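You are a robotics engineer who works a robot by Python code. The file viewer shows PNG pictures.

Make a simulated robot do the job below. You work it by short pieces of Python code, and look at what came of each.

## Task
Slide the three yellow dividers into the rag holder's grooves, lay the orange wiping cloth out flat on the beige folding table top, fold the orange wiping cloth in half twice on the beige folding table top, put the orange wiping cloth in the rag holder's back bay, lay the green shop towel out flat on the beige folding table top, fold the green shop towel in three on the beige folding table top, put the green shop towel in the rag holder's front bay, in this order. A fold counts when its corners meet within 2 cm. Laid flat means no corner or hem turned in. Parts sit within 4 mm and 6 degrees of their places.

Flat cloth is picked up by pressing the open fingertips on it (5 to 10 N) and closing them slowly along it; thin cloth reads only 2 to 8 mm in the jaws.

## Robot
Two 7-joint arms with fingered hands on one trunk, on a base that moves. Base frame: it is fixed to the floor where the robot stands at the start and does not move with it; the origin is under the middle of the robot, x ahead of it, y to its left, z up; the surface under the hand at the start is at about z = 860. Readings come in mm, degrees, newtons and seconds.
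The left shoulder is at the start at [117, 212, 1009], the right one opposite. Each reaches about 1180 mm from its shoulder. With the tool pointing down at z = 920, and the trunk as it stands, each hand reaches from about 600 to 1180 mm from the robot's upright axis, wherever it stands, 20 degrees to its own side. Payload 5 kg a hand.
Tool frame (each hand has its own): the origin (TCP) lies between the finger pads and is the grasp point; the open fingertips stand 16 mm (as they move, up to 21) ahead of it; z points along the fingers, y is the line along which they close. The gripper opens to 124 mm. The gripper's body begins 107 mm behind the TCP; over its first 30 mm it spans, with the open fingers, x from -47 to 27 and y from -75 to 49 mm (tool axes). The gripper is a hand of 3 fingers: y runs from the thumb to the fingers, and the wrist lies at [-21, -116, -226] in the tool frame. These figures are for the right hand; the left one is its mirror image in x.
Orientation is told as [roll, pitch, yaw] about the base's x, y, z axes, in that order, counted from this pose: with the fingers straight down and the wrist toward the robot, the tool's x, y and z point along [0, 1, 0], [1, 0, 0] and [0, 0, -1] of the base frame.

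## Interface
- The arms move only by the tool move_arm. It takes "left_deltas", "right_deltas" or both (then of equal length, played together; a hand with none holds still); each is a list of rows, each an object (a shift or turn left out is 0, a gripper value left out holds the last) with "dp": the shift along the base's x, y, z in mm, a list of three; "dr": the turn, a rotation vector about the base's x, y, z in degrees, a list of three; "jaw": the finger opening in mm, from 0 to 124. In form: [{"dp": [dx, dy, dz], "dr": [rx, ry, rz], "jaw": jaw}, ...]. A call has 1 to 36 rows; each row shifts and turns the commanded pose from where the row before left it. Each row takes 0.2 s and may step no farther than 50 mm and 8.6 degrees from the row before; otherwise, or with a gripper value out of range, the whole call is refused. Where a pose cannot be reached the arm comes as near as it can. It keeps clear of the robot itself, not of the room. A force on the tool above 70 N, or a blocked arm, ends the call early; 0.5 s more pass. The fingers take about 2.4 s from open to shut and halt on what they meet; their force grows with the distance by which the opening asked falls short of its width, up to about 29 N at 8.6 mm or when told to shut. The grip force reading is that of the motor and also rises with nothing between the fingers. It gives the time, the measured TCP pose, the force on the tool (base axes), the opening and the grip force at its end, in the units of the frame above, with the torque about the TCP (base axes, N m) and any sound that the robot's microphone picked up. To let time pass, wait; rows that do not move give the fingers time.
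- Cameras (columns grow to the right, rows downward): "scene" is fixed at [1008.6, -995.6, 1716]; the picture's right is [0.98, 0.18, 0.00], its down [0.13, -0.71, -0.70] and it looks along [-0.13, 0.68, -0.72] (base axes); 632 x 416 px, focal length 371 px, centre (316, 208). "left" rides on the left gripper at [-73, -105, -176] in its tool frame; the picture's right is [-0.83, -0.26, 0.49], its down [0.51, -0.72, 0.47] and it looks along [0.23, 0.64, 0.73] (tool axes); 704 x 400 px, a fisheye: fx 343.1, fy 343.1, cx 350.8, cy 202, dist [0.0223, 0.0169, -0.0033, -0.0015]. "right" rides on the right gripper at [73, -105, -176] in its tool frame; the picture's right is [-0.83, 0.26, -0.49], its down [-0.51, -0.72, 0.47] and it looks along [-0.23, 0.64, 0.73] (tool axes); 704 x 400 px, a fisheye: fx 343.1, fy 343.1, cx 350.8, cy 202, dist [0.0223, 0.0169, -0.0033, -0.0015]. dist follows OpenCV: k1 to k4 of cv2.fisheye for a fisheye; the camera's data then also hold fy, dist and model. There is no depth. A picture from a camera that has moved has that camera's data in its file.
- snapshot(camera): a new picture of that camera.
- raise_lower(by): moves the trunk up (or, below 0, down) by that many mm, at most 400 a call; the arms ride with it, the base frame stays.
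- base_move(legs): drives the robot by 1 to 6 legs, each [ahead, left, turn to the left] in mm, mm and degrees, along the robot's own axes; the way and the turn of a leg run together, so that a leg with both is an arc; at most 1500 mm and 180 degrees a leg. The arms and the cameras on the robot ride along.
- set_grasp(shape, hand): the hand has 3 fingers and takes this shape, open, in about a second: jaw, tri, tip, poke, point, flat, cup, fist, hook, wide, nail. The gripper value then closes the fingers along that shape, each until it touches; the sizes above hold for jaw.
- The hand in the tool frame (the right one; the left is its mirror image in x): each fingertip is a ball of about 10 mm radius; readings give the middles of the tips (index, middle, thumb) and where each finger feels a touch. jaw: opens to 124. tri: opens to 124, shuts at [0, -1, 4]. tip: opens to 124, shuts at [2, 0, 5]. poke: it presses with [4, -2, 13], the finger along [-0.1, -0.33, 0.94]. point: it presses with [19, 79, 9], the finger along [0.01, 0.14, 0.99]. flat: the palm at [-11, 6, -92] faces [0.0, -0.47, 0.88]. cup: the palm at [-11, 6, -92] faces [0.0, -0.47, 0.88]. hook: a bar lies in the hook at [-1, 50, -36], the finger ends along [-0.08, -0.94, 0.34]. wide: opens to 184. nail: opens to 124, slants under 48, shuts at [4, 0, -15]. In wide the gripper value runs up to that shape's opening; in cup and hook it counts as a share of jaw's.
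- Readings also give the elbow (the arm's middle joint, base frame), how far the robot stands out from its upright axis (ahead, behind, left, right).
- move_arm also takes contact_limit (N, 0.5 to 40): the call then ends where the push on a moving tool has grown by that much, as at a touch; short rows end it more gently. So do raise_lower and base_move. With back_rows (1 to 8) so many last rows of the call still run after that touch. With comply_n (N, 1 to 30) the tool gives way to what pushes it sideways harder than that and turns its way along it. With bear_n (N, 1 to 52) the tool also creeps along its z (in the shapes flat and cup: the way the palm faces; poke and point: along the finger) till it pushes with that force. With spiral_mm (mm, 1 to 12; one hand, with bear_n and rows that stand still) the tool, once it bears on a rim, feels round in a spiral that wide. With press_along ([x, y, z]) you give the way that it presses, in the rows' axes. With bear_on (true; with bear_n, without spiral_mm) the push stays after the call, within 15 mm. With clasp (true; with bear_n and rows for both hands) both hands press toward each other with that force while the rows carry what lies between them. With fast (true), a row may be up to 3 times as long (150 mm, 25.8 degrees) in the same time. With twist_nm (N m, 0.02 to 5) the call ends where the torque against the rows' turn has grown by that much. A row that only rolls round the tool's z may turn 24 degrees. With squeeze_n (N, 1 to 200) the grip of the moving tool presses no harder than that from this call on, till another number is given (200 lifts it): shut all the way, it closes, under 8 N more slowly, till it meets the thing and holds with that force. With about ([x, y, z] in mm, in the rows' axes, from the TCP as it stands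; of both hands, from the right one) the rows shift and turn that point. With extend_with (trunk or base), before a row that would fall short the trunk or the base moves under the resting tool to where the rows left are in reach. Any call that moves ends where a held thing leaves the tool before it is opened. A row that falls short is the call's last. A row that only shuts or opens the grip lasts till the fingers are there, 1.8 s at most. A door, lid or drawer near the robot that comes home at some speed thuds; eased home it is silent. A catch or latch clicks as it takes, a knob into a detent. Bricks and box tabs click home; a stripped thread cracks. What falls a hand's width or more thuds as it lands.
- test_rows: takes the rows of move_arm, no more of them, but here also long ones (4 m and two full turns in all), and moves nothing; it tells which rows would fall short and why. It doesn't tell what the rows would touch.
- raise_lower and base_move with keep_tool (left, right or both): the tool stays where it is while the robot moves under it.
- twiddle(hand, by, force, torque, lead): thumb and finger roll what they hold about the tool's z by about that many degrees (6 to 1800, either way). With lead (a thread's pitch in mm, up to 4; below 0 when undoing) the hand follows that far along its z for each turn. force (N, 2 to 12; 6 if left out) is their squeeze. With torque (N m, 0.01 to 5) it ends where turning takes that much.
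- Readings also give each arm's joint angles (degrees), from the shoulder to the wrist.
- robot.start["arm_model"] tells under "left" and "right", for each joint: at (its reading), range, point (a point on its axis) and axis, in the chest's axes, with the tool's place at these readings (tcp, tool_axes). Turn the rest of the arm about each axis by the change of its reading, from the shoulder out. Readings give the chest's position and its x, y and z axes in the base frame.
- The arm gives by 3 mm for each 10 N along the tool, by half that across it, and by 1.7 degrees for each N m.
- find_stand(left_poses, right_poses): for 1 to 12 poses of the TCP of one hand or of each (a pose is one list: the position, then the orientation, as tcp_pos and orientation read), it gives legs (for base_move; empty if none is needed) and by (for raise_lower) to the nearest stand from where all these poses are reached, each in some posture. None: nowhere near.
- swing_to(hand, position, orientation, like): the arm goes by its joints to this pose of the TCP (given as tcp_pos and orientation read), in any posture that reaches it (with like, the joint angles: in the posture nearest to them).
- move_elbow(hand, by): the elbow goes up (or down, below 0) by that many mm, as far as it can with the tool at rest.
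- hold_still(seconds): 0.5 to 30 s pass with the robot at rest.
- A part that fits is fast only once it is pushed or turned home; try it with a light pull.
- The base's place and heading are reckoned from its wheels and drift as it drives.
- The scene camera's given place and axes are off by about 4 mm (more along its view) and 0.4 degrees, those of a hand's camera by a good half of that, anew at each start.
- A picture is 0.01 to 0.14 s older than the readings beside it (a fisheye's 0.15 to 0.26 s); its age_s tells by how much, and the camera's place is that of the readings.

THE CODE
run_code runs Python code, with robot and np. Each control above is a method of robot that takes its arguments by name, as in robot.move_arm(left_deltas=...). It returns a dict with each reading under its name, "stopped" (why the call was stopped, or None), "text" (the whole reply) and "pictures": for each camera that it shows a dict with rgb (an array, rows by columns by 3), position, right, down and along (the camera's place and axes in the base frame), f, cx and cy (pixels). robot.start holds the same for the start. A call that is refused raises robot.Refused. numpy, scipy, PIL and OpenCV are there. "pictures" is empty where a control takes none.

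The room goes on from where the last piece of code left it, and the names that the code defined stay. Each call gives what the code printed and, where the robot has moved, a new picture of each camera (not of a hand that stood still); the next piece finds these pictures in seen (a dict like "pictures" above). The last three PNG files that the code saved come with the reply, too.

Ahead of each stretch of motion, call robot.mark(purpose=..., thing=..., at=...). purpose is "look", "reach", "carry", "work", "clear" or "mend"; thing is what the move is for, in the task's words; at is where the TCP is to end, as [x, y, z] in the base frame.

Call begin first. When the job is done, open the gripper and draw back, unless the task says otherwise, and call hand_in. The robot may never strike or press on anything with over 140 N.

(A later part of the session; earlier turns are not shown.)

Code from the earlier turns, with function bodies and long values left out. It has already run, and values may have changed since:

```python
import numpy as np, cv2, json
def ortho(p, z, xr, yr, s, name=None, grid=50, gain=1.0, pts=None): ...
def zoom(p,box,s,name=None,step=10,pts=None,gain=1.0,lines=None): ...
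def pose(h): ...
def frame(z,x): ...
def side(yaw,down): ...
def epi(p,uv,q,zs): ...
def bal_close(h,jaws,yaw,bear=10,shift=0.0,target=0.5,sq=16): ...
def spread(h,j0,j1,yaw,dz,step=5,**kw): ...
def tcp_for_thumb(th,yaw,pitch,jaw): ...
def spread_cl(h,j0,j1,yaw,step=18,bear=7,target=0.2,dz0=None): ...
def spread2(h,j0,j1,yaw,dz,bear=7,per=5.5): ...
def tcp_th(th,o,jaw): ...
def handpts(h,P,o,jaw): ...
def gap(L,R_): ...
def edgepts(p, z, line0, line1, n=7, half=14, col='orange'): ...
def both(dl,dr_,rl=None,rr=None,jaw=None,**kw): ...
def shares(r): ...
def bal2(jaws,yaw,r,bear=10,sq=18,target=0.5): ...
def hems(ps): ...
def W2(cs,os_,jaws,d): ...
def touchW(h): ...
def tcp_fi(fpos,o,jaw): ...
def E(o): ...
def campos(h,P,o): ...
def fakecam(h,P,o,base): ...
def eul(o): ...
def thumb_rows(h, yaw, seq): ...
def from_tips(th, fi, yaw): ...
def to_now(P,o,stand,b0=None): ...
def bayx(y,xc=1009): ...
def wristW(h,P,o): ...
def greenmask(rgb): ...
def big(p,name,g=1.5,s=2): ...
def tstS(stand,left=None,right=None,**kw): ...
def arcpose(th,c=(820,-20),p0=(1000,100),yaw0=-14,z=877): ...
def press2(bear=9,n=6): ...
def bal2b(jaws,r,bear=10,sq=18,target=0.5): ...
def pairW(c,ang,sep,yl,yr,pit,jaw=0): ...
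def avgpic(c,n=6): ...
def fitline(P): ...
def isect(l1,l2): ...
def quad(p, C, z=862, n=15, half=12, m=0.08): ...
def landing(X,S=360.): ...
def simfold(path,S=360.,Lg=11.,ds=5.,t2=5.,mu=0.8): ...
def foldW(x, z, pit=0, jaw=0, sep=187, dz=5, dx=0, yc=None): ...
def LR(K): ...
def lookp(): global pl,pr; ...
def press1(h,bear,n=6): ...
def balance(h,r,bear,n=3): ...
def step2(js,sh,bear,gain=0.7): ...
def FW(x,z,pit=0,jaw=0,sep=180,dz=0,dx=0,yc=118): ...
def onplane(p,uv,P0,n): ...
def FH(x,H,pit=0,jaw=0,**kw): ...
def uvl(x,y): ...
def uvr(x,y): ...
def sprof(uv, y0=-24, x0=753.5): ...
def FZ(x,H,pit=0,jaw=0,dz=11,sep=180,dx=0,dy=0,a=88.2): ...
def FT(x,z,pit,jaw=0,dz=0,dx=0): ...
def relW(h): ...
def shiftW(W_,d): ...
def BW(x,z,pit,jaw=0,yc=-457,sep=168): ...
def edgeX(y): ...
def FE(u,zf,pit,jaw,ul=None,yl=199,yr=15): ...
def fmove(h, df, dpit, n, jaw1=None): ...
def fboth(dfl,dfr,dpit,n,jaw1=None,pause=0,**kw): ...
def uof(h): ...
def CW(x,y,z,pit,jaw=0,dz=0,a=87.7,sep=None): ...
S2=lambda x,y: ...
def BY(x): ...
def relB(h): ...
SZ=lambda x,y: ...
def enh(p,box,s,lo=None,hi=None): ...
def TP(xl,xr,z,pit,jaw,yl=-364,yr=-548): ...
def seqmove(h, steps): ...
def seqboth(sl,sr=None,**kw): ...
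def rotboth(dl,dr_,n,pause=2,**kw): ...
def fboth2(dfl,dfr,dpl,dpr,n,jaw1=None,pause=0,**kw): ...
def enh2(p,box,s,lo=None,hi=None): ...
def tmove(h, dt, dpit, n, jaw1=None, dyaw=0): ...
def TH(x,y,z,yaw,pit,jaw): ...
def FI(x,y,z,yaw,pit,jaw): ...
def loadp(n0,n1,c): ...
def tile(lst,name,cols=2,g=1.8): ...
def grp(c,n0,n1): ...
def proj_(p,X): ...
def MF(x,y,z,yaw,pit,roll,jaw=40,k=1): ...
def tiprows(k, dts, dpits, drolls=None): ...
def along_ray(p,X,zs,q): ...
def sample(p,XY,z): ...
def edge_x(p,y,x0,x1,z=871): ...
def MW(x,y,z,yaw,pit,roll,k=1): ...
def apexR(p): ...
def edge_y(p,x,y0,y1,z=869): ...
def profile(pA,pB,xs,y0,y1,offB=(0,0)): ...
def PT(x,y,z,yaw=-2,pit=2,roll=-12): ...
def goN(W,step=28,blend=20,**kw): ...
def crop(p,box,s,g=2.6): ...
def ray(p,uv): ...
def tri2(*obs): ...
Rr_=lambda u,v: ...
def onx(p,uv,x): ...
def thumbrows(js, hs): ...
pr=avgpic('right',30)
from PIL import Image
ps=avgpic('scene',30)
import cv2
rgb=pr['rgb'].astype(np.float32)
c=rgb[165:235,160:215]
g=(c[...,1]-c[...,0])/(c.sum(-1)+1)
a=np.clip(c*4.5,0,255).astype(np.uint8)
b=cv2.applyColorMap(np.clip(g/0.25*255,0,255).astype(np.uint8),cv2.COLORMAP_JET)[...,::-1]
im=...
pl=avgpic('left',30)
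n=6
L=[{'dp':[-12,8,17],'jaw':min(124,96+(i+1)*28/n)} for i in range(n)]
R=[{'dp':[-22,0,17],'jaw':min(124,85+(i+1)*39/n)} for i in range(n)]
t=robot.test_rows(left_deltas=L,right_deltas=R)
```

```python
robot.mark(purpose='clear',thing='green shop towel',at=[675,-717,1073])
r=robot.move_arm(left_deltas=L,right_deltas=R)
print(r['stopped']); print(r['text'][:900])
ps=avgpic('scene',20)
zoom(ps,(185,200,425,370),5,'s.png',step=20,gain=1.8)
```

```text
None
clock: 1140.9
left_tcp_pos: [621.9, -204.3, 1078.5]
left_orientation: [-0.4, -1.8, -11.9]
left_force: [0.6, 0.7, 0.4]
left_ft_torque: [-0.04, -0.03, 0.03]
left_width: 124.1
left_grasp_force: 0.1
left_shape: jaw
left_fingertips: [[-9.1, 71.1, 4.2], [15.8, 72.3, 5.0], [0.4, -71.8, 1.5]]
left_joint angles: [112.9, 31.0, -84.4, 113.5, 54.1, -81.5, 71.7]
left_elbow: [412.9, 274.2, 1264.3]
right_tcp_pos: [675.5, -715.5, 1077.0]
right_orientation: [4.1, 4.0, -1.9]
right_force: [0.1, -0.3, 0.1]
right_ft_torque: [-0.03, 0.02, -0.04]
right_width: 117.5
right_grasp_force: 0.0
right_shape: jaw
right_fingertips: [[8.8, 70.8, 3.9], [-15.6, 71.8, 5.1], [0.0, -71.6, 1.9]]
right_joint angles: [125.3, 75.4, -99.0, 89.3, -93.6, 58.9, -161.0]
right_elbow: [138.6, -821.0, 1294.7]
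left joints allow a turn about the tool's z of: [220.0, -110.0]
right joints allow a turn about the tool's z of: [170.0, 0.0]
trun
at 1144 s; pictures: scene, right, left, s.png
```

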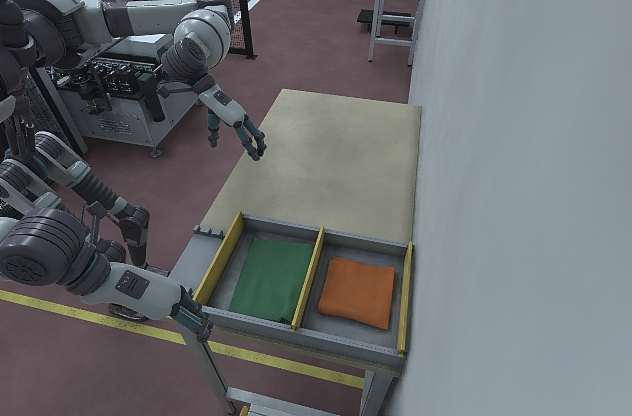

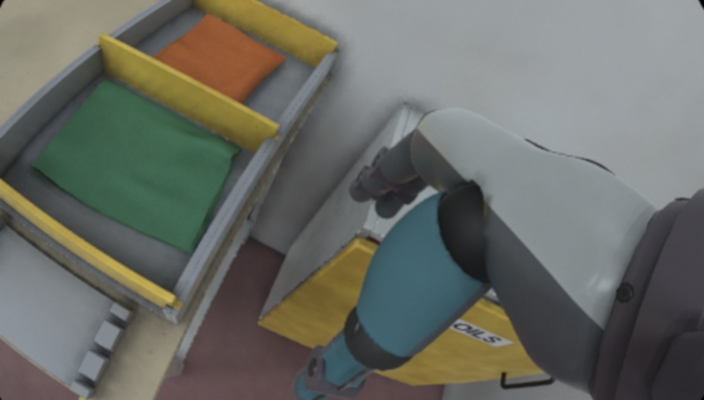

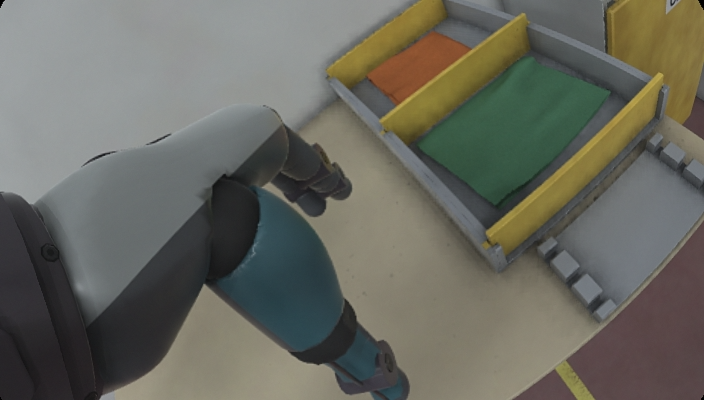

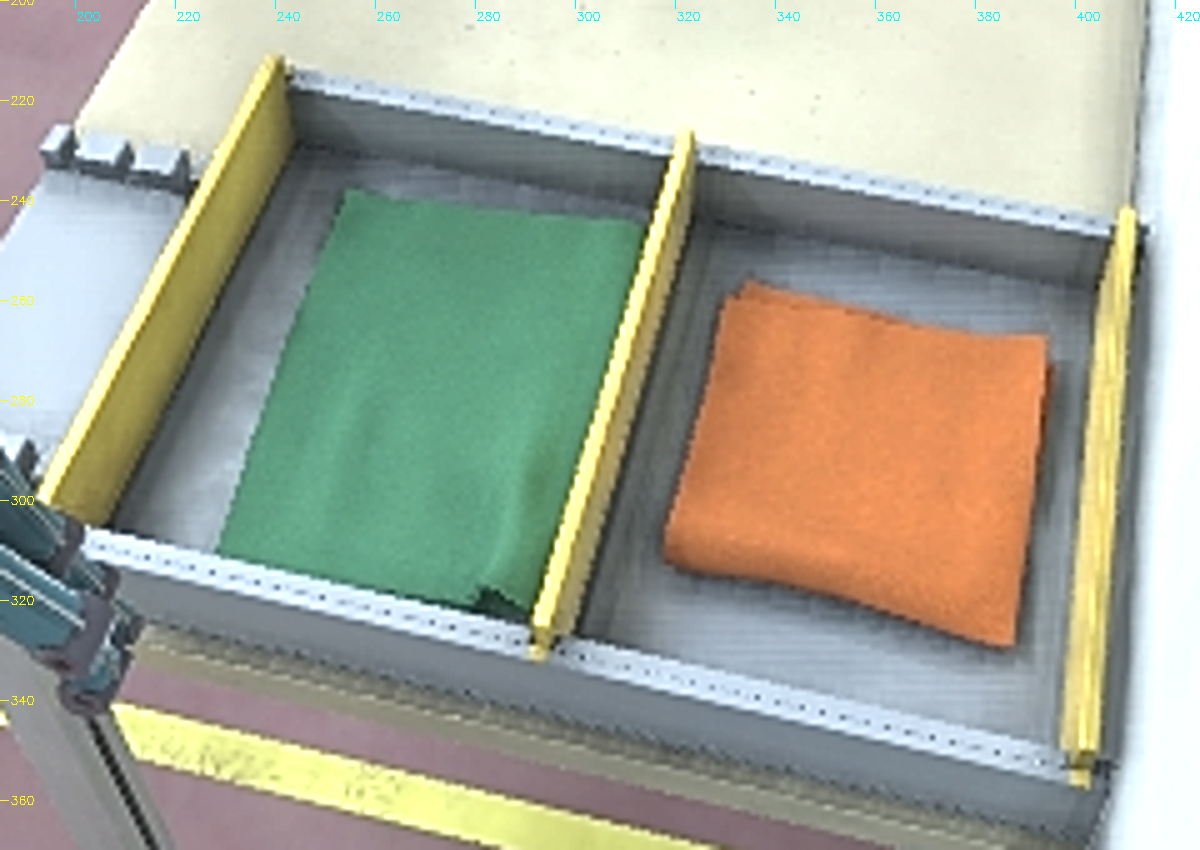

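Request:
hand_in()

```text
Handed in.
```

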